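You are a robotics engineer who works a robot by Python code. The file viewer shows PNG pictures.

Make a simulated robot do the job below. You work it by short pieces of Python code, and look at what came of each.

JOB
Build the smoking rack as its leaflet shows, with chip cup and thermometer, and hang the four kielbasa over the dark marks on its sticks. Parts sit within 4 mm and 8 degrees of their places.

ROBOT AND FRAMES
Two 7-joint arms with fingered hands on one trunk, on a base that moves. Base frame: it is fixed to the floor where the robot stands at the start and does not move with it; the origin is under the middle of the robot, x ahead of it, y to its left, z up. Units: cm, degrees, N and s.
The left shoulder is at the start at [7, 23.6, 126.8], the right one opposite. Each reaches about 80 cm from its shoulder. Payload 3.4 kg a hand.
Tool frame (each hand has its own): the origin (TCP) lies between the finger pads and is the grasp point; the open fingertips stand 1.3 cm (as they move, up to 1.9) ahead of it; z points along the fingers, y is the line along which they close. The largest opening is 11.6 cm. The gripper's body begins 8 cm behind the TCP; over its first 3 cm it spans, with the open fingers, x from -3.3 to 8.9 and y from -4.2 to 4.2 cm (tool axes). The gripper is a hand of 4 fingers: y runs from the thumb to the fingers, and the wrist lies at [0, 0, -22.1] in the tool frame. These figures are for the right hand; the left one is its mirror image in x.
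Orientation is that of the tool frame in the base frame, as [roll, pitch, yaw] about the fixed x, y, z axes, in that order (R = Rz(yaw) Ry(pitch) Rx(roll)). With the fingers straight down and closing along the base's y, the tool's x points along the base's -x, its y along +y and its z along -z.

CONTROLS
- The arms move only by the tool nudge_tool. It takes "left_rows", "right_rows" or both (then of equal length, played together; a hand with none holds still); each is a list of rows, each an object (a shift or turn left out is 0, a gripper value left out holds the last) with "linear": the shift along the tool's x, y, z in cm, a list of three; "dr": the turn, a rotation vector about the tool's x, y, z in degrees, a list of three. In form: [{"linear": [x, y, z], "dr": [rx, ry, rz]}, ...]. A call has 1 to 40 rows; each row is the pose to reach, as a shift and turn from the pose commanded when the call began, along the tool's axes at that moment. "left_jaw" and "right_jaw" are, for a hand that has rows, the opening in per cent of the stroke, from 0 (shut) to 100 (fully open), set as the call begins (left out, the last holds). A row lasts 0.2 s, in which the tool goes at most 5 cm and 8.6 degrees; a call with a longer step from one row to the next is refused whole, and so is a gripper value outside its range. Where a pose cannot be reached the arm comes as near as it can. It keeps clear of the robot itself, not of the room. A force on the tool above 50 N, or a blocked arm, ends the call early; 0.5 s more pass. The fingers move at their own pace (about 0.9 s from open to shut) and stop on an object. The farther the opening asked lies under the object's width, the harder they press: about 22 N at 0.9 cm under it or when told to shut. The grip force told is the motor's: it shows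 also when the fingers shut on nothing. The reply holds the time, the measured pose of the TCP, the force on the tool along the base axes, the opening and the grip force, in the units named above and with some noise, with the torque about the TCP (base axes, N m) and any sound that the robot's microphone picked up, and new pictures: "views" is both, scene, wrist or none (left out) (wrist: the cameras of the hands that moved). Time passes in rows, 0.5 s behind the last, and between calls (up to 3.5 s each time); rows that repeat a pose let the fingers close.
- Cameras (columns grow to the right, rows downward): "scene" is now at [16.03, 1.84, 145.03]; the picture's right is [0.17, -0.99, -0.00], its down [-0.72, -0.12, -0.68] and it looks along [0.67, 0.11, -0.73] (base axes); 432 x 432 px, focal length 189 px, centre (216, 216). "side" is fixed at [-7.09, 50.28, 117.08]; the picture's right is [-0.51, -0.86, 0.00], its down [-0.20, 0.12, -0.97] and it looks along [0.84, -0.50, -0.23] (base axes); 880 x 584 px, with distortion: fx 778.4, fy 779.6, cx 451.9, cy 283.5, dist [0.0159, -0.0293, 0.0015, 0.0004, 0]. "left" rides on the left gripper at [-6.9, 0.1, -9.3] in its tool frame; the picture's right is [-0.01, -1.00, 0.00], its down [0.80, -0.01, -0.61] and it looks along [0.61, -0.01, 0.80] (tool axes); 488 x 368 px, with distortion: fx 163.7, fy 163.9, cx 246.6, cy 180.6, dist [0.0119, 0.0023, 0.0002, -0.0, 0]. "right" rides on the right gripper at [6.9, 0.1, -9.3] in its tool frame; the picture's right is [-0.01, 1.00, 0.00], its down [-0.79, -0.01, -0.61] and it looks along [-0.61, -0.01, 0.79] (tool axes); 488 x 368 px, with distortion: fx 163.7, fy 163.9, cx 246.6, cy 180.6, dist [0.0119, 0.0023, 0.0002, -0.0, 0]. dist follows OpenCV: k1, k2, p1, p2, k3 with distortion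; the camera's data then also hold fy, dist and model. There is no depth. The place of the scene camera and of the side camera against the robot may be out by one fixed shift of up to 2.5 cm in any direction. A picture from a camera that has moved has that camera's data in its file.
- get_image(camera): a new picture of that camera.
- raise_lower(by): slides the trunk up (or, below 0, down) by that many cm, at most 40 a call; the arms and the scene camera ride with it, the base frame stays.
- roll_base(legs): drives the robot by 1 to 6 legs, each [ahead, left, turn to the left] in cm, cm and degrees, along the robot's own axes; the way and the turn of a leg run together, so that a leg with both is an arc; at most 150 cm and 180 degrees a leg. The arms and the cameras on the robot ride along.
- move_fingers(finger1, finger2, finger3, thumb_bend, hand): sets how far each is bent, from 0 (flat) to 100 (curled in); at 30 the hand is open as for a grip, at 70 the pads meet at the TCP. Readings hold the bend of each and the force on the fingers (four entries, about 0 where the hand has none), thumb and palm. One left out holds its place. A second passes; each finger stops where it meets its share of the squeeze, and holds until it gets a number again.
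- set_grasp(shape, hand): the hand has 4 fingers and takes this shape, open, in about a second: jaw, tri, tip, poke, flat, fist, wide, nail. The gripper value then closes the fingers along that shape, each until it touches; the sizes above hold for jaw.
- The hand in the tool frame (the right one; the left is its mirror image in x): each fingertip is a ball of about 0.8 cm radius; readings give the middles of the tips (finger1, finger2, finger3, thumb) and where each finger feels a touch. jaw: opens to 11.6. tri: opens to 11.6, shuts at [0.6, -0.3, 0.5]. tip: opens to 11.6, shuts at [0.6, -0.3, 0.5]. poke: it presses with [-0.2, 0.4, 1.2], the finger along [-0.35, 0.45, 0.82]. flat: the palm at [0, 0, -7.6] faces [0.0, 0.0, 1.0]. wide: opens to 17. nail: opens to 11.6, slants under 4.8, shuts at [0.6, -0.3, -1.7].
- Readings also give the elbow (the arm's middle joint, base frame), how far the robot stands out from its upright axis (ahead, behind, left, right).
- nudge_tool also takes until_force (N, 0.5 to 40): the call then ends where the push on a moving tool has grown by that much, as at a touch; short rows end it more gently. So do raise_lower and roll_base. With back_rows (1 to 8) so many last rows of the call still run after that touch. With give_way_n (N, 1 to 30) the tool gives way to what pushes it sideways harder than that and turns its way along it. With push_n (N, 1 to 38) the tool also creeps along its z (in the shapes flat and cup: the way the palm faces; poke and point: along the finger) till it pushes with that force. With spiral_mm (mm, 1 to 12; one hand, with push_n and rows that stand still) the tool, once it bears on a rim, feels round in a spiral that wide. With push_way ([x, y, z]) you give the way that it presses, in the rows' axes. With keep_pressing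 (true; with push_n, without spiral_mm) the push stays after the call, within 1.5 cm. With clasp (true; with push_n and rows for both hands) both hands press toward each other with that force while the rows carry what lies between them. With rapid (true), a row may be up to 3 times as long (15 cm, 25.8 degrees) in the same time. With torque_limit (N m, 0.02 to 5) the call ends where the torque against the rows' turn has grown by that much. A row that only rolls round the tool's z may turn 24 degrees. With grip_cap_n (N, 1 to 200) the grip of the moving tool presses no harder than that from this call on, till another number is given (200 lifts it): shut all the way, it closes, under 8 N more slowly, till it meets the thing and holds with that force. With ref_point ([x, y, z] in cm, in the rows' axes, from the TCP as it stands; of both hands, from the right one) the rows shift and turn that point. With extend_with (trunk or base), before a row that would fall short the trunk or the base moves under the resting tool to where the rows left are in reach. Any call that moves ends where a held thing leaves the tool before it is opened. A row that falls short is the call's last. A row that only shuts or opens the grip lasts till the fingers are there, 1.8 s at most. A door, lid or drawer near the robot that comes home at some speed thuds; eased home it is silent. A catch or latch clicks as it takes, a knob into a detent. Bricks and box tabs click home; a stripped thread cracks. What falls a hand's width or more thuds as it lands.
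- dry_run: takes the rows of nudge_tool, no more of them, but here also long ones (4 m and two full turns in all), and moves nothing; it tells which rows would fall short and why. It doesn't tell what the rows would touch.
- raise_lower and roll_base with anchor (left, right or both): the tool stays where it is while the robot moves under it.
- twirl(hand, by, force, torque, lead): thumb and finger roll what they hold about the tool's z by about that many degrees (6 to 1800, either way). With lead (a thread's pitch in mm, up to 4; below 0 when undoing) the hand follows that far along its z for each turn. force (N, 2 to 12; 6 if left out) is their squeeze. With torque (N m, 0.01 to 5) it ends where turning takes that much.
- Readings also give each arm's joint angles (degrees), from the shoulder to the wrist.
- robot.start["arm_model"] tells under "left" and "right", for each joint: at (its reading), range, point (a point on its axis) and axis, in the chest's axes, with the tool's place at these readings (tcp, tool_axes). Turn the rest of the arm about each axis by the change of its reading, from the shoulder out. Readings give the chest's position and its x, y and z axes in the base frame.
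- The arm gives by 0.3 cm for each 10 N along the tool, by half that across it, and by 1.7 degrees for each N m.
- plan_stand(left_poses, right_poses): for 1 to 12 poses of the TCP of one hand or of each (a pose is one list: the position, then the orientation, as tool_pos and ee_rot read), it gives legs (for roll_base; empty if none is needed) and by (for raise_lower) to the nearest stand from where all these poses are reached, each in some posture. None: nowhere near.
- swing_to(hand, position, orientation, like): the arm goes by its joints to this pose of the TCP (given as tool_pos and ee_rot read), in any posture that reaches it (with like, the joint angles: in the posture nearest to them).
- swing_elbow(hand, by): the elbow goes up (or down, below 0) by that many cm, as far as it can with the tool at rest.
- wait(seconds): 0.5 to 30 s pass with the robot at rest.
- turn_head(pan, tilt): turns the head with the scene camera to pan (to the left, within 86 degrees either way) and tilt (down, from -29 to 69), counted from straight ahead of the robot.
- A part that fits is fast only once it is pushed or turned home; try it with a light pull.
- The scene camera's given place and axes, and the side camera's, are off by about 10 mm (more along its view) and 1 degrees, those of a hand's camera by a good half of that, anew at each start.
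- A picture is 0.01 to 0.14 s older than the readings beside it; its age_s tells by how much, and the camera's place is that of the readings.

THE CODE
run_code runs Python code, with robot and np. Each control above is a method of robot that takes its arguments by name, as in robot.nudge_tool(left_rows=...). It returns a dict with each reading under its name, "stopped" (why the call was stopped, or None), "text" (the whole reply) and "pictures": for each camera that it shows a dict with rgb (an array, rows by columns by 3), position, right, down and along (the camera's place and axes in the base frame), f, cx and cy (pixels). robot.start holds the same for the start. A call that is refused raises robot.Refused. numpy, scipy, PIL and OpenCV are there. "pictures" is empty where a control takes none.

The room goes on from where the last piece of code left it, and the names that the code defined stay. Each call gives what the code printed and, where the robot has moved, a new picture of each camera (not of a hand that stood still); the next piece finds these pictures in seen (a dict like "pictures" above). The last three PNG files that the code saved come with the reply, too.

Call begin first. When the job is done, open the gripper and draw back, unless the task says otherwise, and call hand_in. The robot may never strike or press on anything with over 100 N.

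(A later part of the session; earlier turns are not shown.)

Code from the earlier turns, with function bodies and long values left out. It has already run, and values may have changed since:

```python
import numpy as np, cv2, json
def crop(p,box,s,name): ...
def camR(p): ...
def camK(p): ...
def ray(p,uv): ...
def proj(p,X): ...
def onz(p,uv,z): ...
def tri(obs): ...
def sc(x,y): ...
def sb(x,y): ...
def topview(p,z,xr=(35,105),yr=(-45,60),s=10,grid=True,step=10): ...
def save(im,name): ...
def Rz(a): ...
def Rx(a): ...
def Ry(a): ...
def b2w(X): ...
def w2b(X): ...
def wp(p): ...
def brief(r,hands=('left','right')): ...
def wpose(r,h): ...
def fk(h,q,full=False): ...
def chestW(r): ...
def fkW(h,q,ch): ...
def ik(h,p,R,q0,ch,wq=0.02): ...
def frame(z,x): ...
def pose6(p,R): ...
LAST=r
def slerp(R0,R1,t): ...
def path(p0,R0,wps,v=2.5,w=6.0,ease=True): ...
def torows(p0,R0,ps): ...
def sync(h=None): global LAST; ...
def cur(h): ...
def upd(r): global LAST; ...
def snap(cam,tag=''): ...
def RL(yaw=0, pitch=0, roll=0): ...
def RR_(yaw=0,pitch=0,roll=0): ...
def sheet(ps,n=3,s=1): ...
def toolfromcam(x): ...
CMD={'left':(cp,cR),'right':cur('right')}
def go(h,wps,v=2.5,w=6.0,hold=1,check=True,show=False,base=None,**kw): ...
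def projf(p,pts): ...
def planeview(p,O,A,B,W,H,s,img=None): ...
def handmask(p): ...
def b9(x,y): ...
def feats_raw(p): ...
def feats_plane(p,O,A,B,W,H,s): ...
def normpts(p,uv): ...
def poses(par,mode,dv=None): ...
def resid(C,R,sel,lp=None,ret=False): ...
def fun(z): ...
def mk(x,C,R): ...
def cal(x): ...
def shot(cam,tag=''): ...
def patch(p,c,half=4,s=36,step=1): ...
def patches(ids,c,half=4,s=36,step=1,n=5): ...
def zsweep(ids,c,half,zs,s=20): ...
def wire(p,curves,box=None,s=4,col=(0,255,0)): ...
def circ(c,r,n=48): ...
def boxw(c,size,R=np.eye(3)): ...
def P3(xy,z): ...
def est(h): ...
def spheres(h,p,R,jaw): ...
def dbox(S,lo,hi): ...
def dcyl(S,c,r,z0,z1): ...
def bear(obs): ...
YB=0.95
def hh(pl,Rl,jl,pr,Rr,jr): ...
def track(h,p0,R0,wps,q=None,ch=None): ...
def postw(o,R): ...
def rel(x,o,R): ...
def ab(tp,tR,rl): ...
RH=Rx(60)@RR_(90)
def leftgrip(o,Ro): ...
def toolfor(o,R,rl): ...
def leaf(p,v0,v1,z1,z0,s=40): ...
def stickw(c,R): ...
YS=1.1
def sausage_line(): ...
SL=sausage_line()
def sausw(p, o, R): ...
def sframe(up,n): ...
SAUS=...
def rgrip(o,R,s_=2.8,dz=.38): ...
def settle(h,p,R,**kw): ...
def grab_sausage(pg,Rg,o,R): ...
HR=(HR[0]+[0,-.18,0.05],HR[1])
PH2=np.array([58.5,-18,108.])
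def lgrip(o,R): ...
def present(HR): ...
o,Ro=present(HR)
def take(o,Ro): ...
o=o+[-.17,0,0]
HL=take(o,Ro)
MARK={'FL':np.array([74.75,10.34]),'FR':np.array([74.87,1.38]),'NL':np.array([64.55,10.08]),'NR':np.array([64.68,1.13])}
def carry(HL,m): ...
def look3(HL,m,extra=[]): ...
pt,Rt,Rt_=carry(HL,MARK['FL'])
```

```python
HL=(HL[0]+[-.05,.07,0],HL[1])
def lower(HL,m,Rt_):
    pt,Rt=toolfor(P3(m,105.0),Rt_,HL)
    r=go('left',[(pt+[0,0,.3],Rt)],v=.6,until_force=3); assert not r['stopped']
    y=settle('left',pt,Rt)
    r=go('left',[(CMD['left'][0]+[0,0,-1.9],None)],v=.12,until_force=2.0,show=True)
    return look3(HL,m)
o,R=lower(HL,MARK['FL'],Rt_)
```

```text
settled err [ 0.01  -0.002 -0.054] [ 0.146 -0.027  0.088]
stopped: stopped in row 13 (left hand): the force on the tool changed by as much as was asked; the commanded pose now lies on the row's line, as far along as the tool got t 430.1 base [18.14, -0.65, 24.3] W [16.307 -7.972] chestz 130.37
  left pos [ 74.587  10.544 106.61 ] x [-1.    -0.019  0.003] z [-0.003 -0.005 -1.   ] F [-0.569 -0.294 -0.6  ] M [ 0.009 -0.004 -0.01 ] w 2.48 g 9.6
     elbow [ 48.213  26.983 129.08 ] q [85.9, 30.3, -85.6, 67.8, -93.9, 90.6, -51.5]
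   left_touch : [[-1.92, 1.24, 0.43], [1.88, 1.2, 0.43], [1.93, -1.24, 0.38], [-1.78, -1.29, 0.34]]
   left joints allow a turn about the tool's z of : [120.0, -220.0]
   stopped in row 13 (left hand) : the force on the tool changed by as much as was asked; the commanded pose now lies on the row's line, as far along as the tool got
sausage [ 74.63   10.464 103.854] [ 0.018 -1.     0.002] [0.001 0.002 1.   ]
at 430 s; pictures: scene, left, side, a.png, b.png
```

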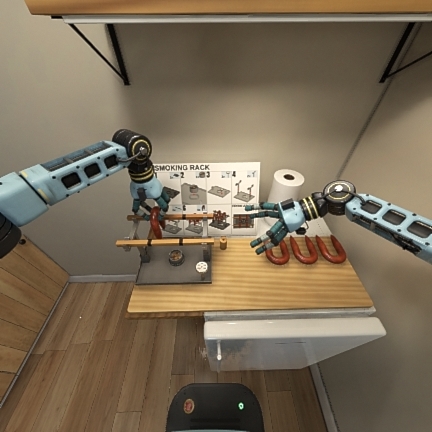

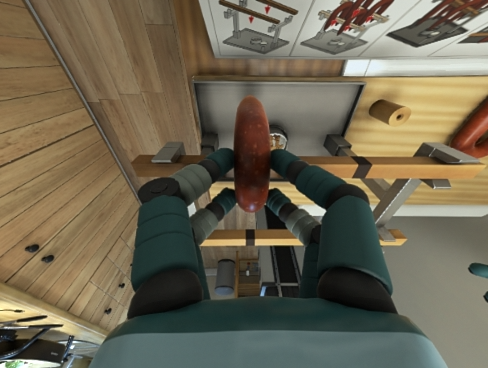

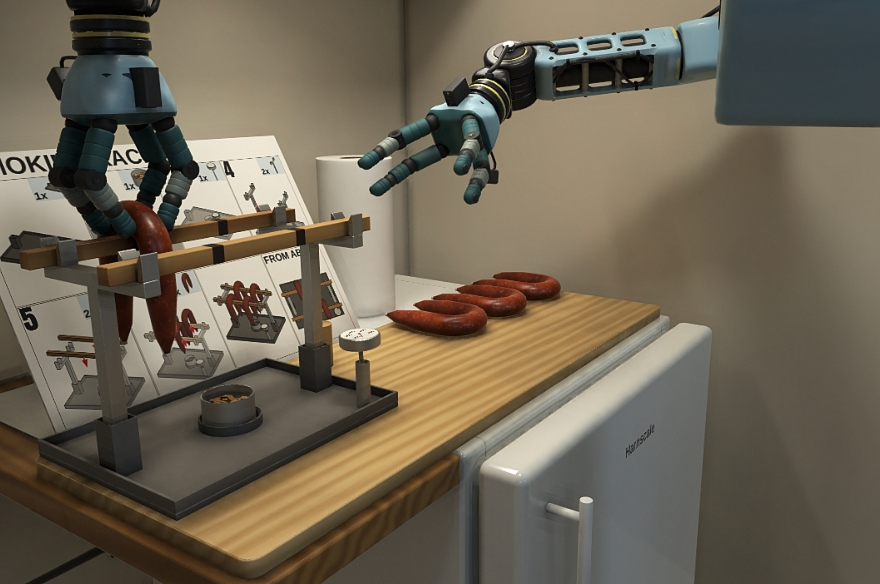

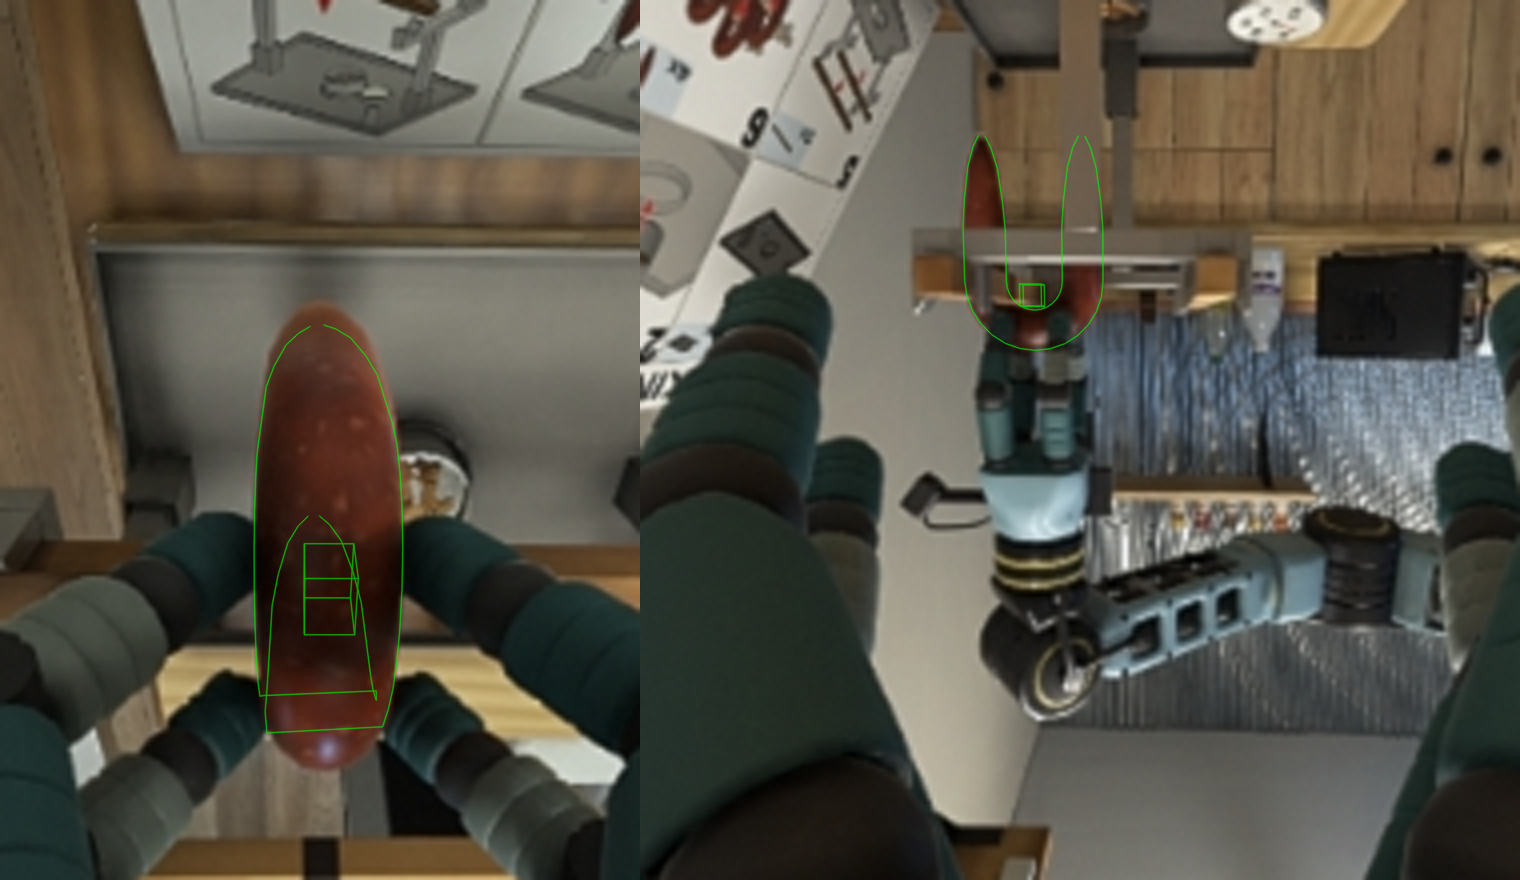

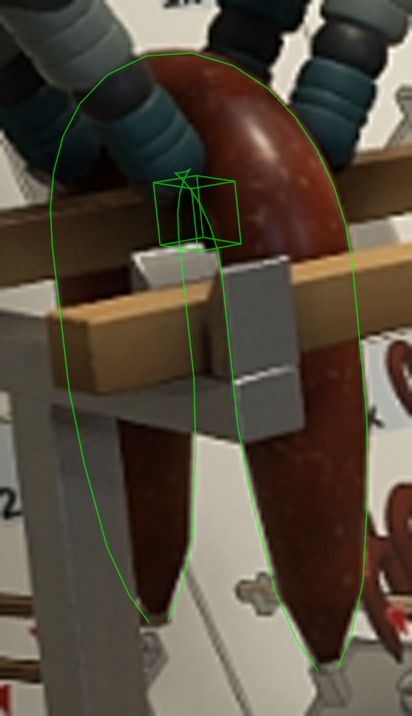

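```python
def release(m):
    go('left',[(None,None)],hold=5,jaw=36)
    go('left',[(CMD['left'][0]+[0,0,4],None)],v=.7,hold=0)
    go('left',[((m[0]-4,m[1],116),None)],v=1.5)
    upd(robot.wait(seconds=1.5))
    y=shot('left');s=shot('side');x=shot('right')
    o=P3(m,103.8);R=Rz(YS)@sframe((0,0,1),(0,-1,0))
    save(np.hstack([wire(y,sausw(y,o,R),box=(140,0,360,200),s=4),wire(x,sausw(x,o,R),box=(120,60,340,260),s=4)]),'a.png');save(wire(s,sausw(s,o,R),box=(0,170,400,400),s=3.5),'b.png')
release(MARK['FL'])
```

```text
at 437 s; pictures: scene, left, side, a.png, b.png
```

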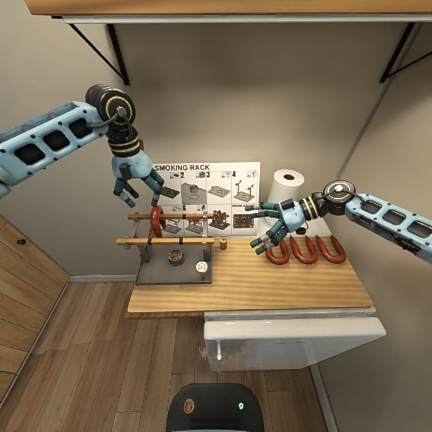

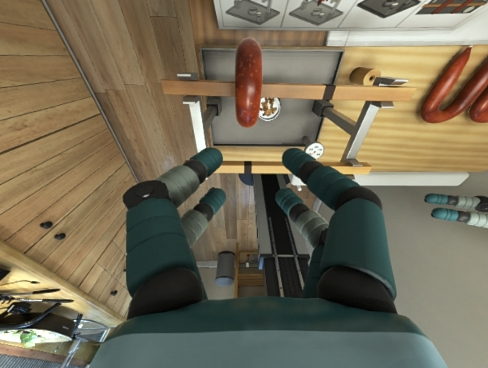

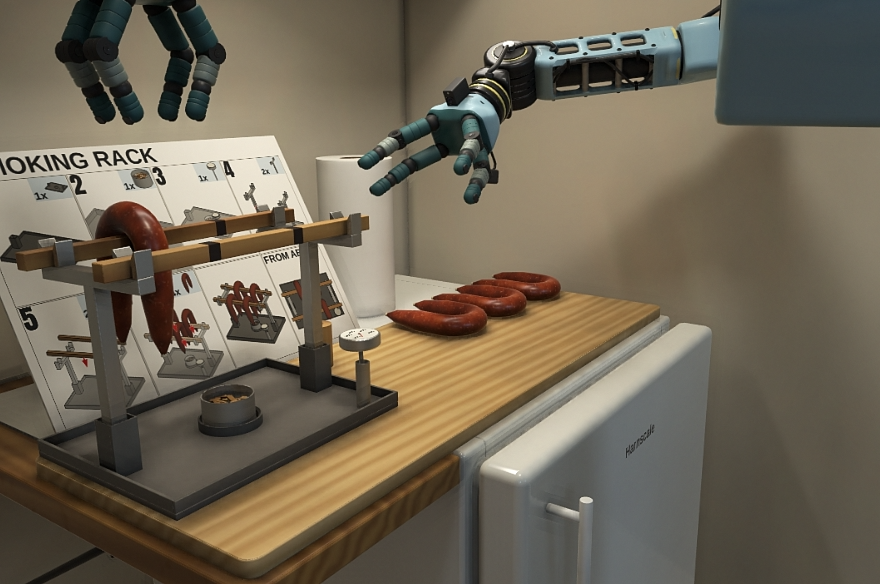

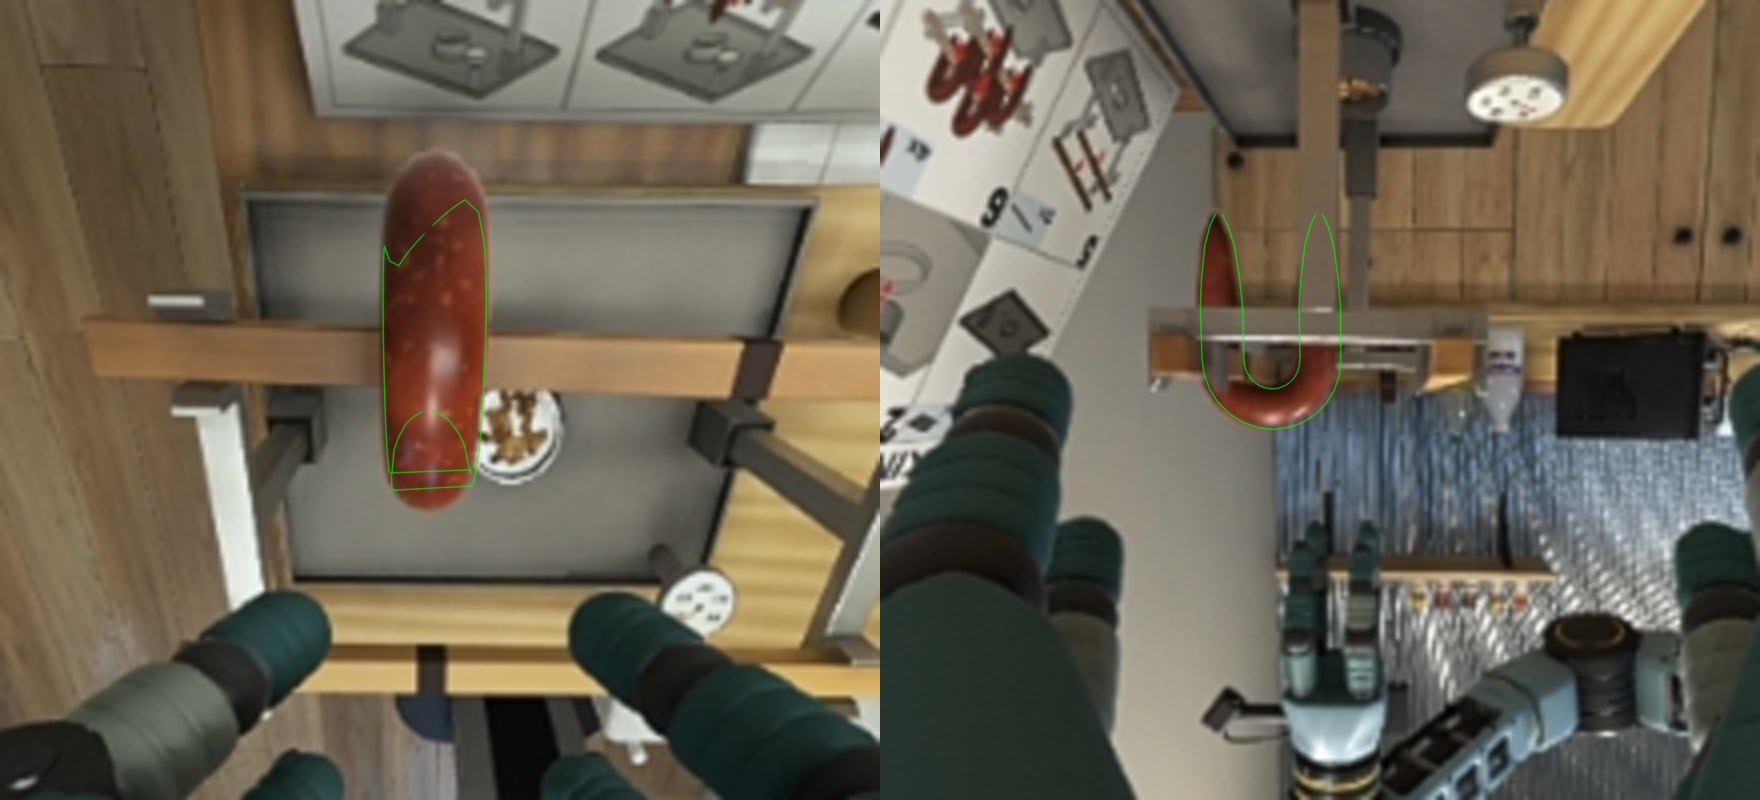

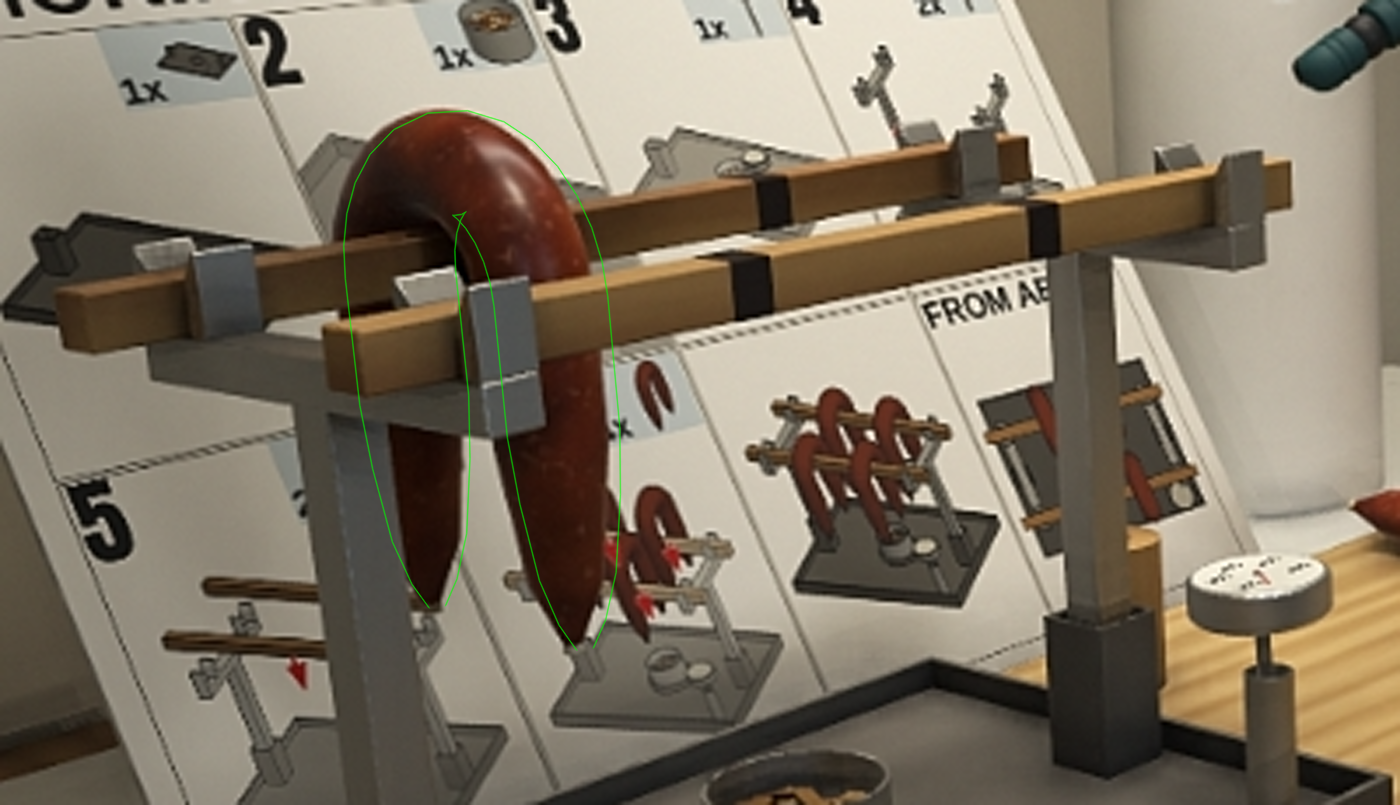

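```python
def survey():
    go('left',[((65.5,5.7,116.5),RL(-180))],jaw=100); upd(robot.wait(seconds=1)); return shot('left')
def ideal(im,xr,yr,s):
    # ideal stick outlines and marks
    Rr=Rz(YB)
    for du in(-5.1,5.1):
        for (a,b) in((-13.87,13.87),(-5,-3.95),(3.95,5)):
            P_=np.array([[du-.69,a,0],[du+.69,a,0],[du+.69,b,0],[du-.69,b,0]])@Rr.T+[69.63,5.68,0]
            cv2.polylines(im,[np.round(np.c_[(yr[1]-P_[:,1])*s-.5,(xr[1]-P_[:,0])*s-.5]*16).astype(np.int32)],True,(0,255,0),1,cv2.LINE_AA,4)
    return im
def topsticks(p,s=44): return ideal(topview(p,105.45,xr=(62,78),yr=(-10,22),s=s,step=1),(62,78),(-10,22),s)
y=survey(); save(topsticks(y),'a.png')
```

```text
at 439 s; pictures: scene, left, side, a.png
```

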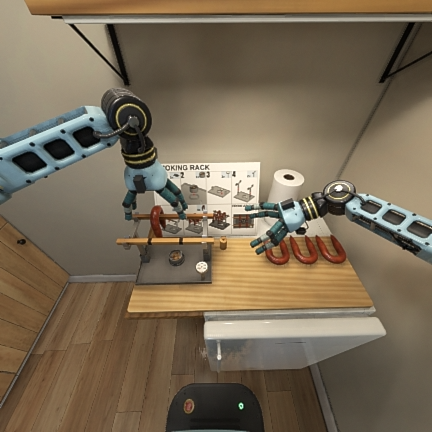

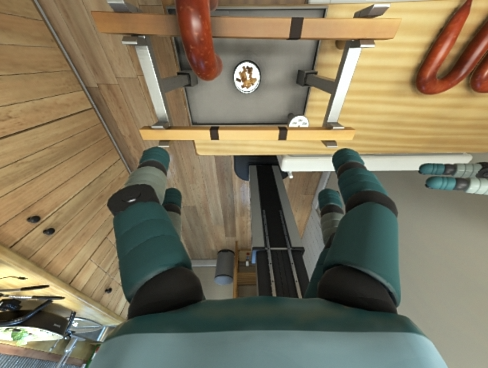

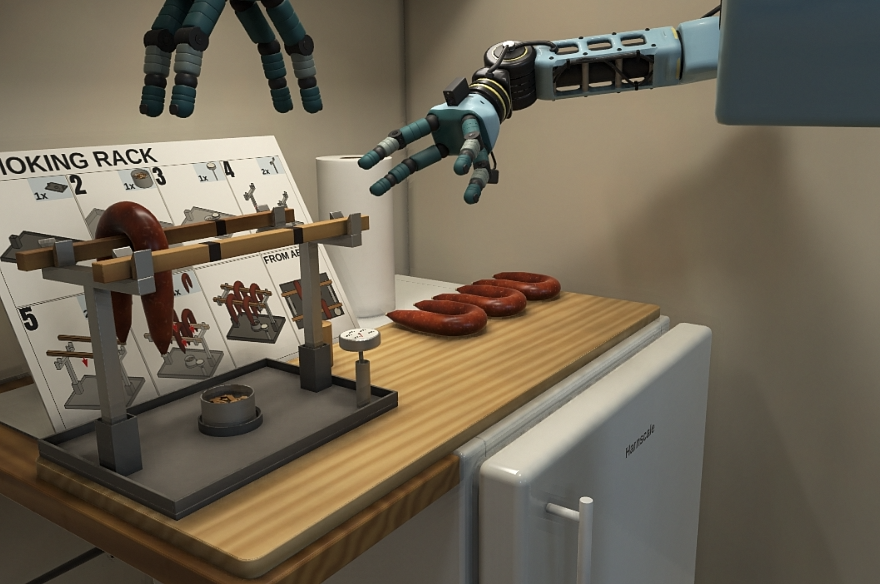

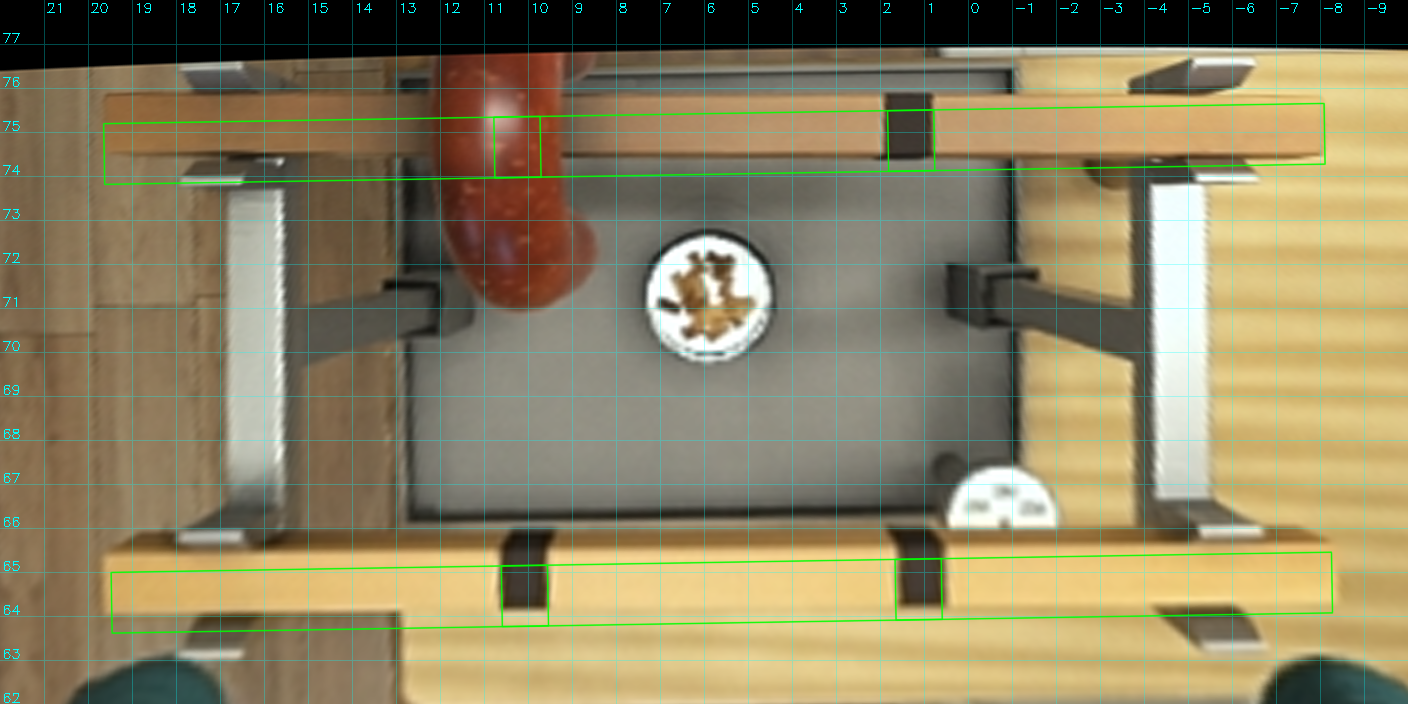

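```python
def hover_sausage(i):
    pg,Rg=rgrip(*SAUS[i],2.8)
    go('right',[((64,-24,105),RR_(100))],jaw=33)
    go('right',[((68,-27,101),Rg)],w=6,hold=0)
    r=go('right',[(pg+[0,0,9],Rg),(pg+[0,0,5],Rg)],v=1.6)
    x=settle('right',pg+[0,0,5],Rg); brief(LAST,('right',));print('outer v',-7.97-LAST['stands out'][3])
    save(wire(x,sausw(x,*SAUS[i]),box=(150,20,420,260),s=4),'a.png')
    return pg,Rg,x
pg,Rg,x=hover_sausage(1)
```

```text
settled err [-0.01   0.09  -0.048] [0.094 0.069 0.148]
stopped: None t 449.9 base [18.14, -0.65, 24.3] W [16.307 -7.972] chestz 130.29
  right pos [ 73.945 -29.08   93.41 ] x [1.    0.014 0.002] z [ 0.002 -0.002 -1.   ] F [0.071 0.406 0.4  ] M [0.008 0.018 0.   ] w 3.81 g 0.0
     elbow [ 47.997 -42.835 124.45 ] q [78.2, 29.3, -98.0, 61.7, -92.9, 72.9, -57.3]
   right joints allow a turn about the tool's z of : [230.0, -110.0]
outer v -49.269999999999996
at 450 s; pictures: scene, right, side, a.png
```

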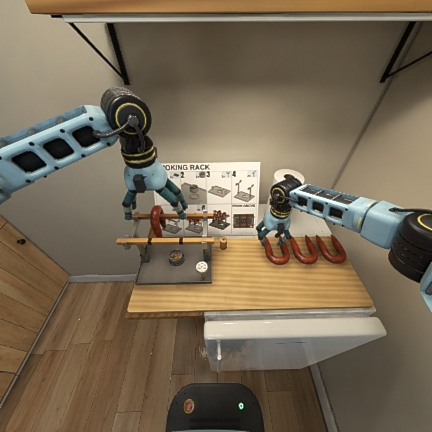

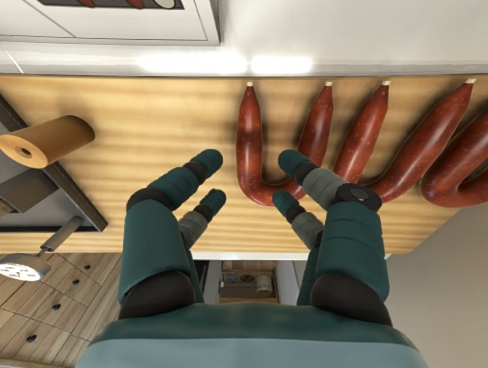

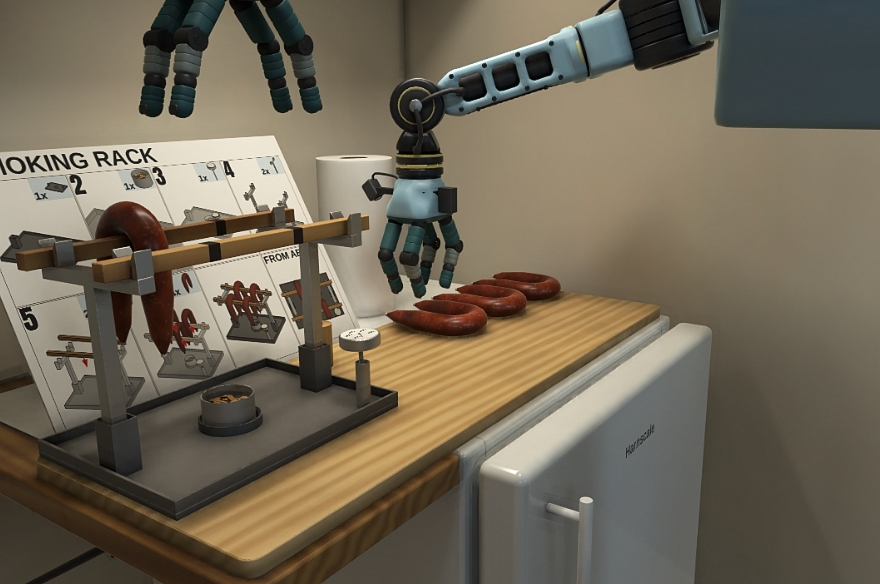

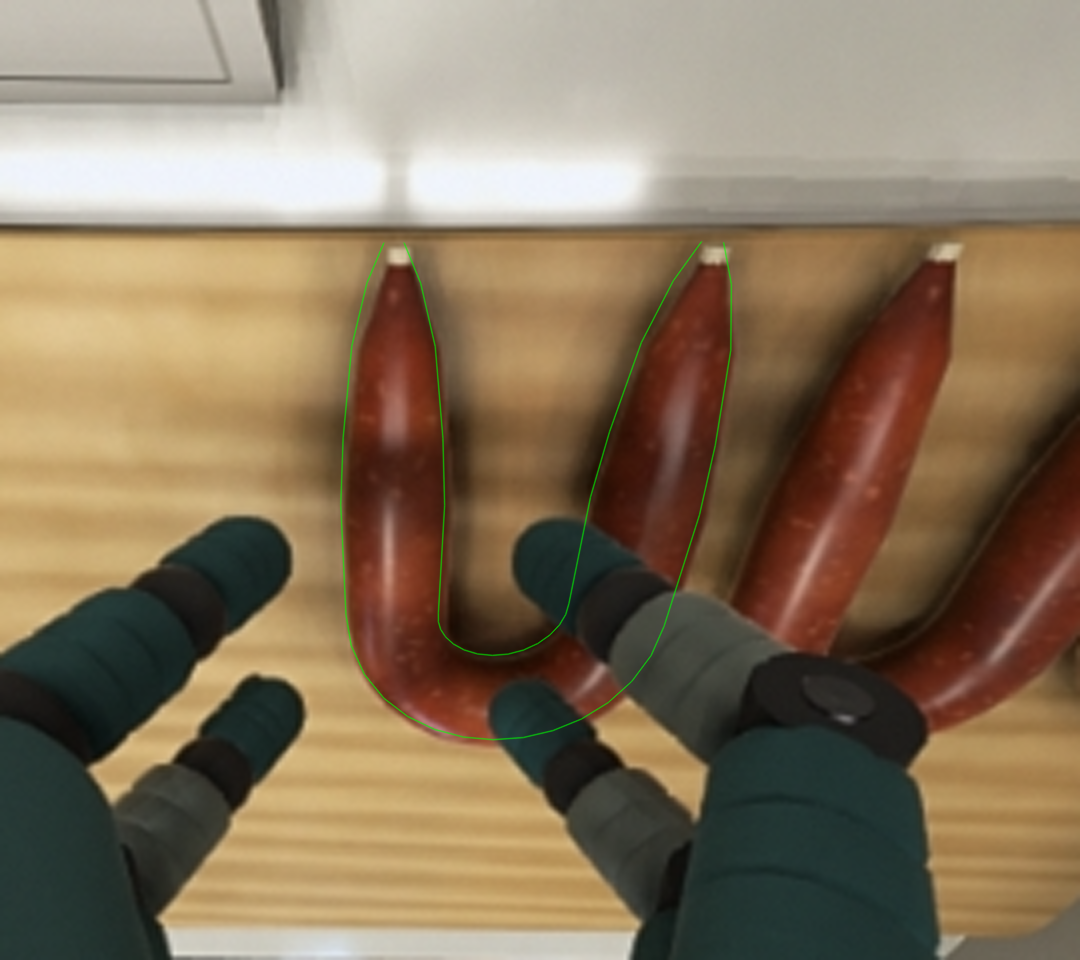

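```python
d=np.array([-.12,-.08,0]); SAUS[1]=(SAUS[1][0]+d,SAUS[1][1])
HR=grab_sausage(pg+d,Rg,*SAUS[1]); print(HR)
import shutil; shutil.copy('a.png','c.png')
HR=(np.array([HR[0][0],2.97,HR[0][2]+.05]),HR[1])
go('right',[((72,-29,97),None),((65,-27,102),RR_(160))],v=1.8,w=5,hold=0)
go('right',[((62,-25,106),RR_(90))],v=2,w=5,hold=0)
PH2=np.array([62,-18,108.])
o,Ro=present(HR)
```

```text
stopped: None t 453.3 base [18.14, -0.65, 24.3] W [16.307 -7.972] chestz 130.29
  right pos [ 73.977 -28.909  88.22 ] x [1.    0.014 0.002] z [ 0.002 -0.002 -1.   ] F [0.487 0.111 0.9  ] M [ 0.004  0.009 -0.03 ] w 3.81 g 0.1
     elbow [ 47.687 -40.826 121.92 ] q [72.6, 25.0, -98.7, 53.6, -93.8, 67.6, -60.4]
   right joints allow a turn about the tool's z of : [230.0, -110.0]
stopped: None t 455.6 base [18.14, -0.65, 24.3] W [16.307 -7.972] chestz 130.28
  right pos [ 73.983 -28.922  88.17 ] x [1.    0.014 0.002] z [ 0.002 -0.002 -1.   ] F [-0.153 -0.589 -0.4  ] M [ 0.018 -0.008  0.05 ] w 2.49 g 9.1
     elbow [ 47.687 -40.826 121.92 ] q [72.6, 25.0, -98.7, 53.6, -93.8, 67.6, -60.4]
   left_mean force : [-0.13, 0.08, -0.04]
   right_mean force : [0.01, 0.09, 0.28]
   right_touch : [[1.85, 1.3, 0.33], [-1.87, 1.35, 0.44], [-1.89, -1.3, 0.44], [1.95, -1.26, 0.32]]
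   right joints allow a turn about the tool's z of : [230.0, -110.0]
[6.6, 6.3, 6.2, 0.0, 6.9, 0.0] [[1.91, 1.81, 0.45], [-1.9, 1.88, 0.43], [-1.91, -1.92, 0.4], [1.9, -1.89, 0.41]]
stopped: None t 457.8 base [18.14, -0.65, 24.3] W [16.307 -7.972] chestz 130.28
  right pos [ 74.009 -29.207  91.17 ] x [1.    0.014 0.002] z [ 0.002 -0.002 -1.   ] F [-0.64 -0.7  -1.1 ] M [ 0.045  0.002 -0.01 ] w 2.5 g 9.2
     elbow [ 47.838 -42.48  123.38 ] q [75.8, 28.1, -98.1, 59.0, -93.6, 70.7, -58.5]
   left_mean force : [0.02, 0.03, -0.14]
   right_mean force : [-0.12, -0.27, -1.72]
   right_touch : [[1.91, 1.25, 0.41], [-1.84, 1.26, 0.39], [-1.9, -1.21, 0.45], [1.9, -1.27, 0.32]]
   right joints allow a turn about the tool's z of : [230.0, -110.0]
(array([-2.824,  3.258,  0.191]), array([[ 0.002,  0.001, -1.   ],
       [ 1.   ,  0.001,  0.002],
       [ 0.001, -1.   , -0.001]]))
stopped: None t 466.5 base [18.14, -0.65, 24.3] W [16.307 -7.972] chestz 130.5
  right pos [ 62.228 -18.051 107.87 ] x [ 0.003 -0.498 -0.867] z [-0.001  0.867 -0.498] F [ 0.213 -0.751 -1.5  ] M [-0.034 -0.051  0.   ] w 2.5 g 8.9
     elbow [ 37.348 -54.459 123.81 ] q [61.9, 61.8, -75.8, 103.0, -47.7, 51.4, 15.1]
   right_touch : [[1.89, 1.31, 0.42], [-1.93, 1.26, 0.36], [-1.92, -1.28, 0.41], [1.9, -1.31, 0.46]]
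   right joints allow a turn about the tool's z of : [190.0, -200.0]
outer v -61.37
[ 59.183 -16.511 110.208] [[-1.     0.001 -0.004]
 [-0.003 -0.868  0.497]
 [-0.003  0.497  0.868]]
settled err [-0.054  0.043 -0.057] [ 0.198  0.233 -0.023]
stopped: None t 470.4 base [18.14, -0.65, 24.3] W [16.307 -7.972] chestz 130.5
  left pos [ 59.209 -12.416 117.54 ] x [-1.    -0.003 -0.007] z [ 0.008 -0.5   -0.866] F [ 0.345  0.284 -0.6  ] M [0.025 0.032 0.02 ] w 4.86 g 0.1
     elbow [ 48.489  26.718 128.65 ] q [83.7, 29.1, -72.0, 105.6, -84.6, 76.5, -14.2]
   right_touch : [[1.86, 1.34, 0.43], [-1.97, 1.29, 0.36], [-2.0, -1.28, 0.41], [1.93, -1.37, 0.41]]
   left joints allow a turn about the tool's z of : [150.0, -190.0]
at 470 s; pictures: scene, right, left, side, c.png, a.png, b.png
```

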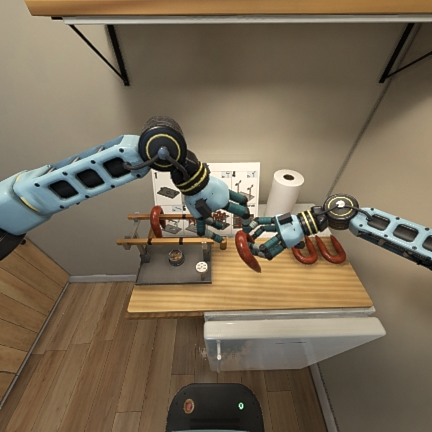

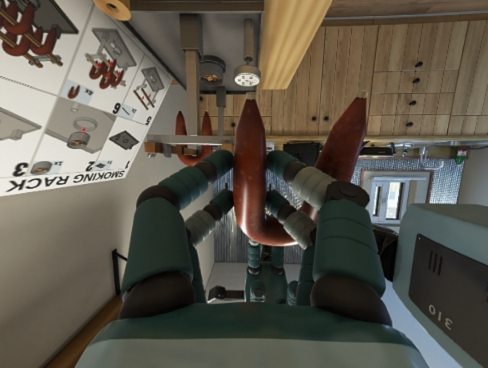

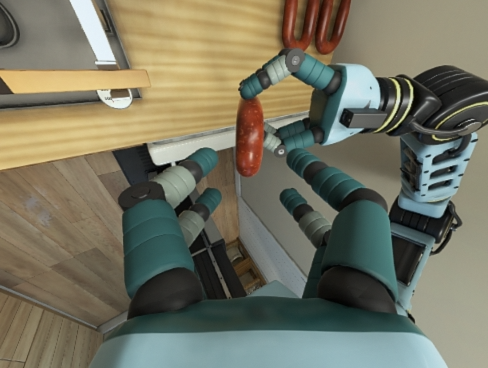

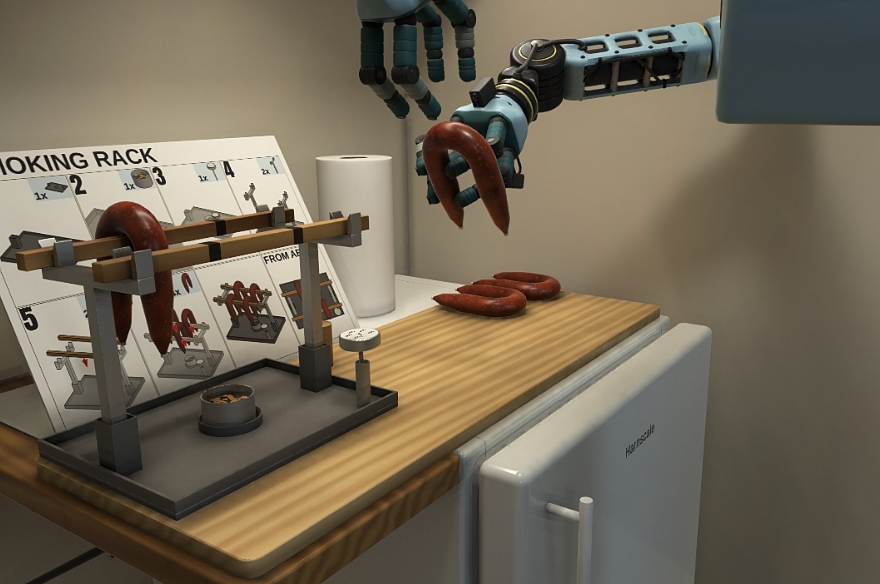

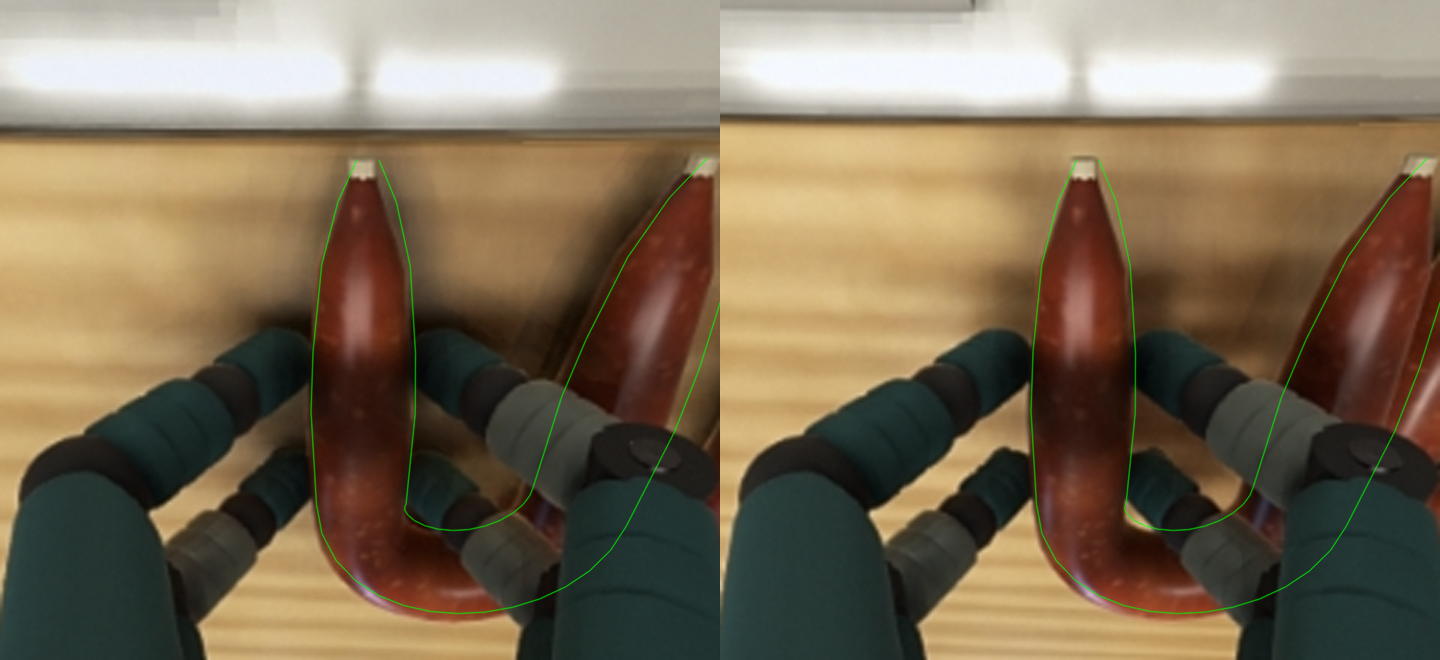

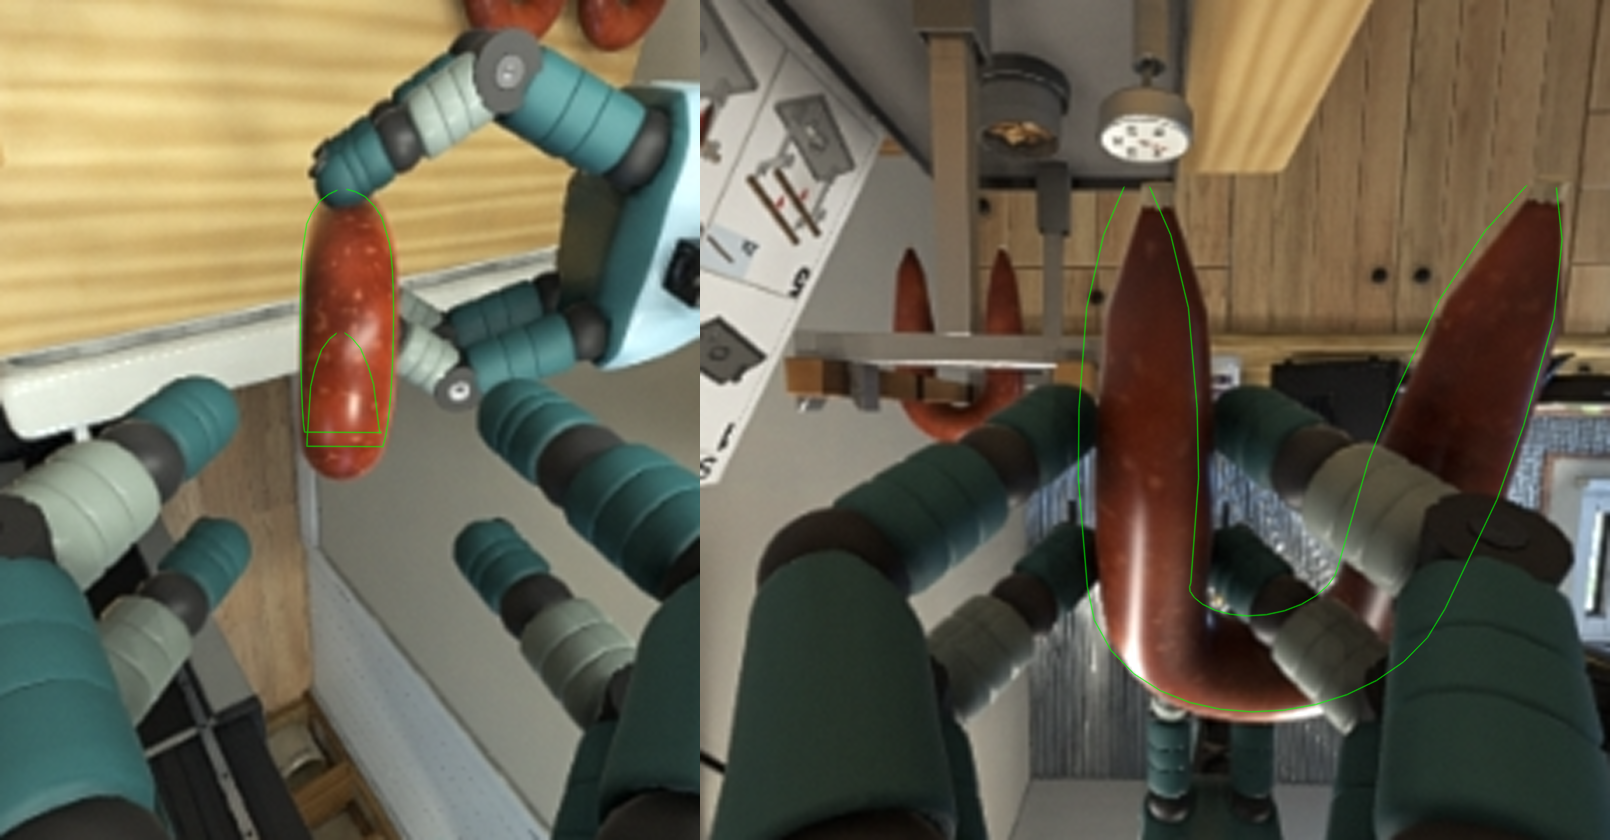

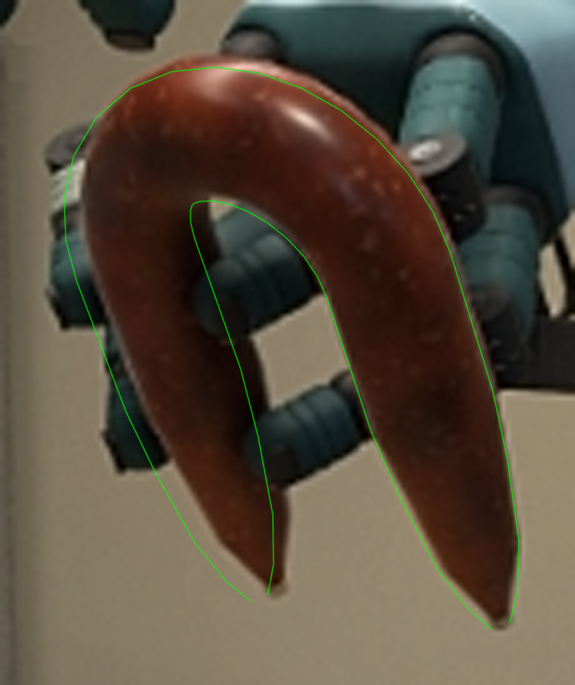

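```python
SL[:,0]*=3.0/3.13; RB=3.0
o=o+[-.15,0,0]+Ro[:,2]*.15
HL=take(o,Ro);print(HL); shutil.copy('b.png','c.png')
assert min(np.array(LAST['left_finger forces'])[[0,1,2,4]])>4
MARK['FR']=np.array([75.1,1.35])
pt,Rt,Rt_=carry(HL,MARK['FR'])
go('right',[((67,-20,108),RH)],jaw=100)
look3(HL,MARK['FR'])
```

```text
settled err [0.049 0.093 0.056] [ 0.065  0.085 -0.012]
stopped: None t 475.4 base [18.14, -0.65, 24.3] W [16.307 -7.972] chestz 130.43
  left pos [ 58.993 -15.089 112.76 ] x [-1.    -0.003 -0.005] z [ 0.006 -0.498 -0.867] F [-0.235 -1.756 -0.1  ] M [-0.016 -0.037  0.   ] w 2.54 g 9.7
     elbow [ 48.982  24.9   126.6  ] q [79.9, 25.2, -76.4, 104.0, -90.5, 71.7, -13.2]
  right pos [ 61.948 -18.189 107.94 ] x [ 0.003 -0.498 -0.867] z [-0.003  0.867 -0.498] F [-0.832  1.574 -0.6  ] M [ 0.016 -0.062 -0.01 ] w 2.5 g 8.6
     elbow [ 37.045 -54.674 124.06 ] q [61.9, 61.9, -75.8, 103.1, -47.7, 51.5, 15.1]
   left_mean force : [0.42, -0.19, 0.21]
   left_touch : [[-1.82, 1.34, 0.4], [1.93, 1.34, 0.39], [1.75, -1.34, 0.42], [-1.88, -1.33, 0.35]]
   right_mean force : [-0.36, 0.34, -0.93]
   right_touch : [[1.86, 1.26, 0.42], [-1.88, 1.29, 0.39], [-1.91, -1.28, 0.38], [1.86, -1.2, 0.37]]
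   left joints allow a turn about the tool's z of : [150.0, -180.0]
[6.6, 7.1, 6.6, 0.0, 6.9, 0.1] [6.9, 6.8, 5.9, 0.1, 7.6, 0.0]
(array([-0.042,  0.042,  2.761]), array([[ 1.   , -0.001, -0.002],
       [-0.001, -1.   , -0.001],
       [-0.002,  0.001, -1.   ]]))
stopped: None t 486.2 base [18.14, -0.65, 24.3] W [16.307 -7.972] chestz 130.43
  left pos [ 74.916   1.498 119.34 ] x [-1.    -0.019  0.   ] z [ 0.    -0.002 -1.   ] F [ 0.111 -0.487 -1.1  ] M [ 0.014 -0.017 -0.03 ] w 2.53 g 9.8
     elbow [ 50.403  18.969 135.3  ] q [99.0, 13.0, -82.8, 53.0, -88.5, 102.3, -48.1]
   left_touch : [[-1.78, 1.25, 0.38], [1.82, 1.32, 0.36], [1.74, -1.29, 0.44], [-1.91, -1.28, 0.37]]
   left joints allow a turn about the tool's z of : [120.0, -220.0]
settled err [ 0.148 -0.076  0.045] [-0.005  0.091  0.032]
sausage [ 74.994   1.389 116.545] [ 0.019 -1.    -0.   ] [-0.002 -0.     1.   ]
at 489 s; pictures: scene, right, left, side, c.png, a.png, b.png
```

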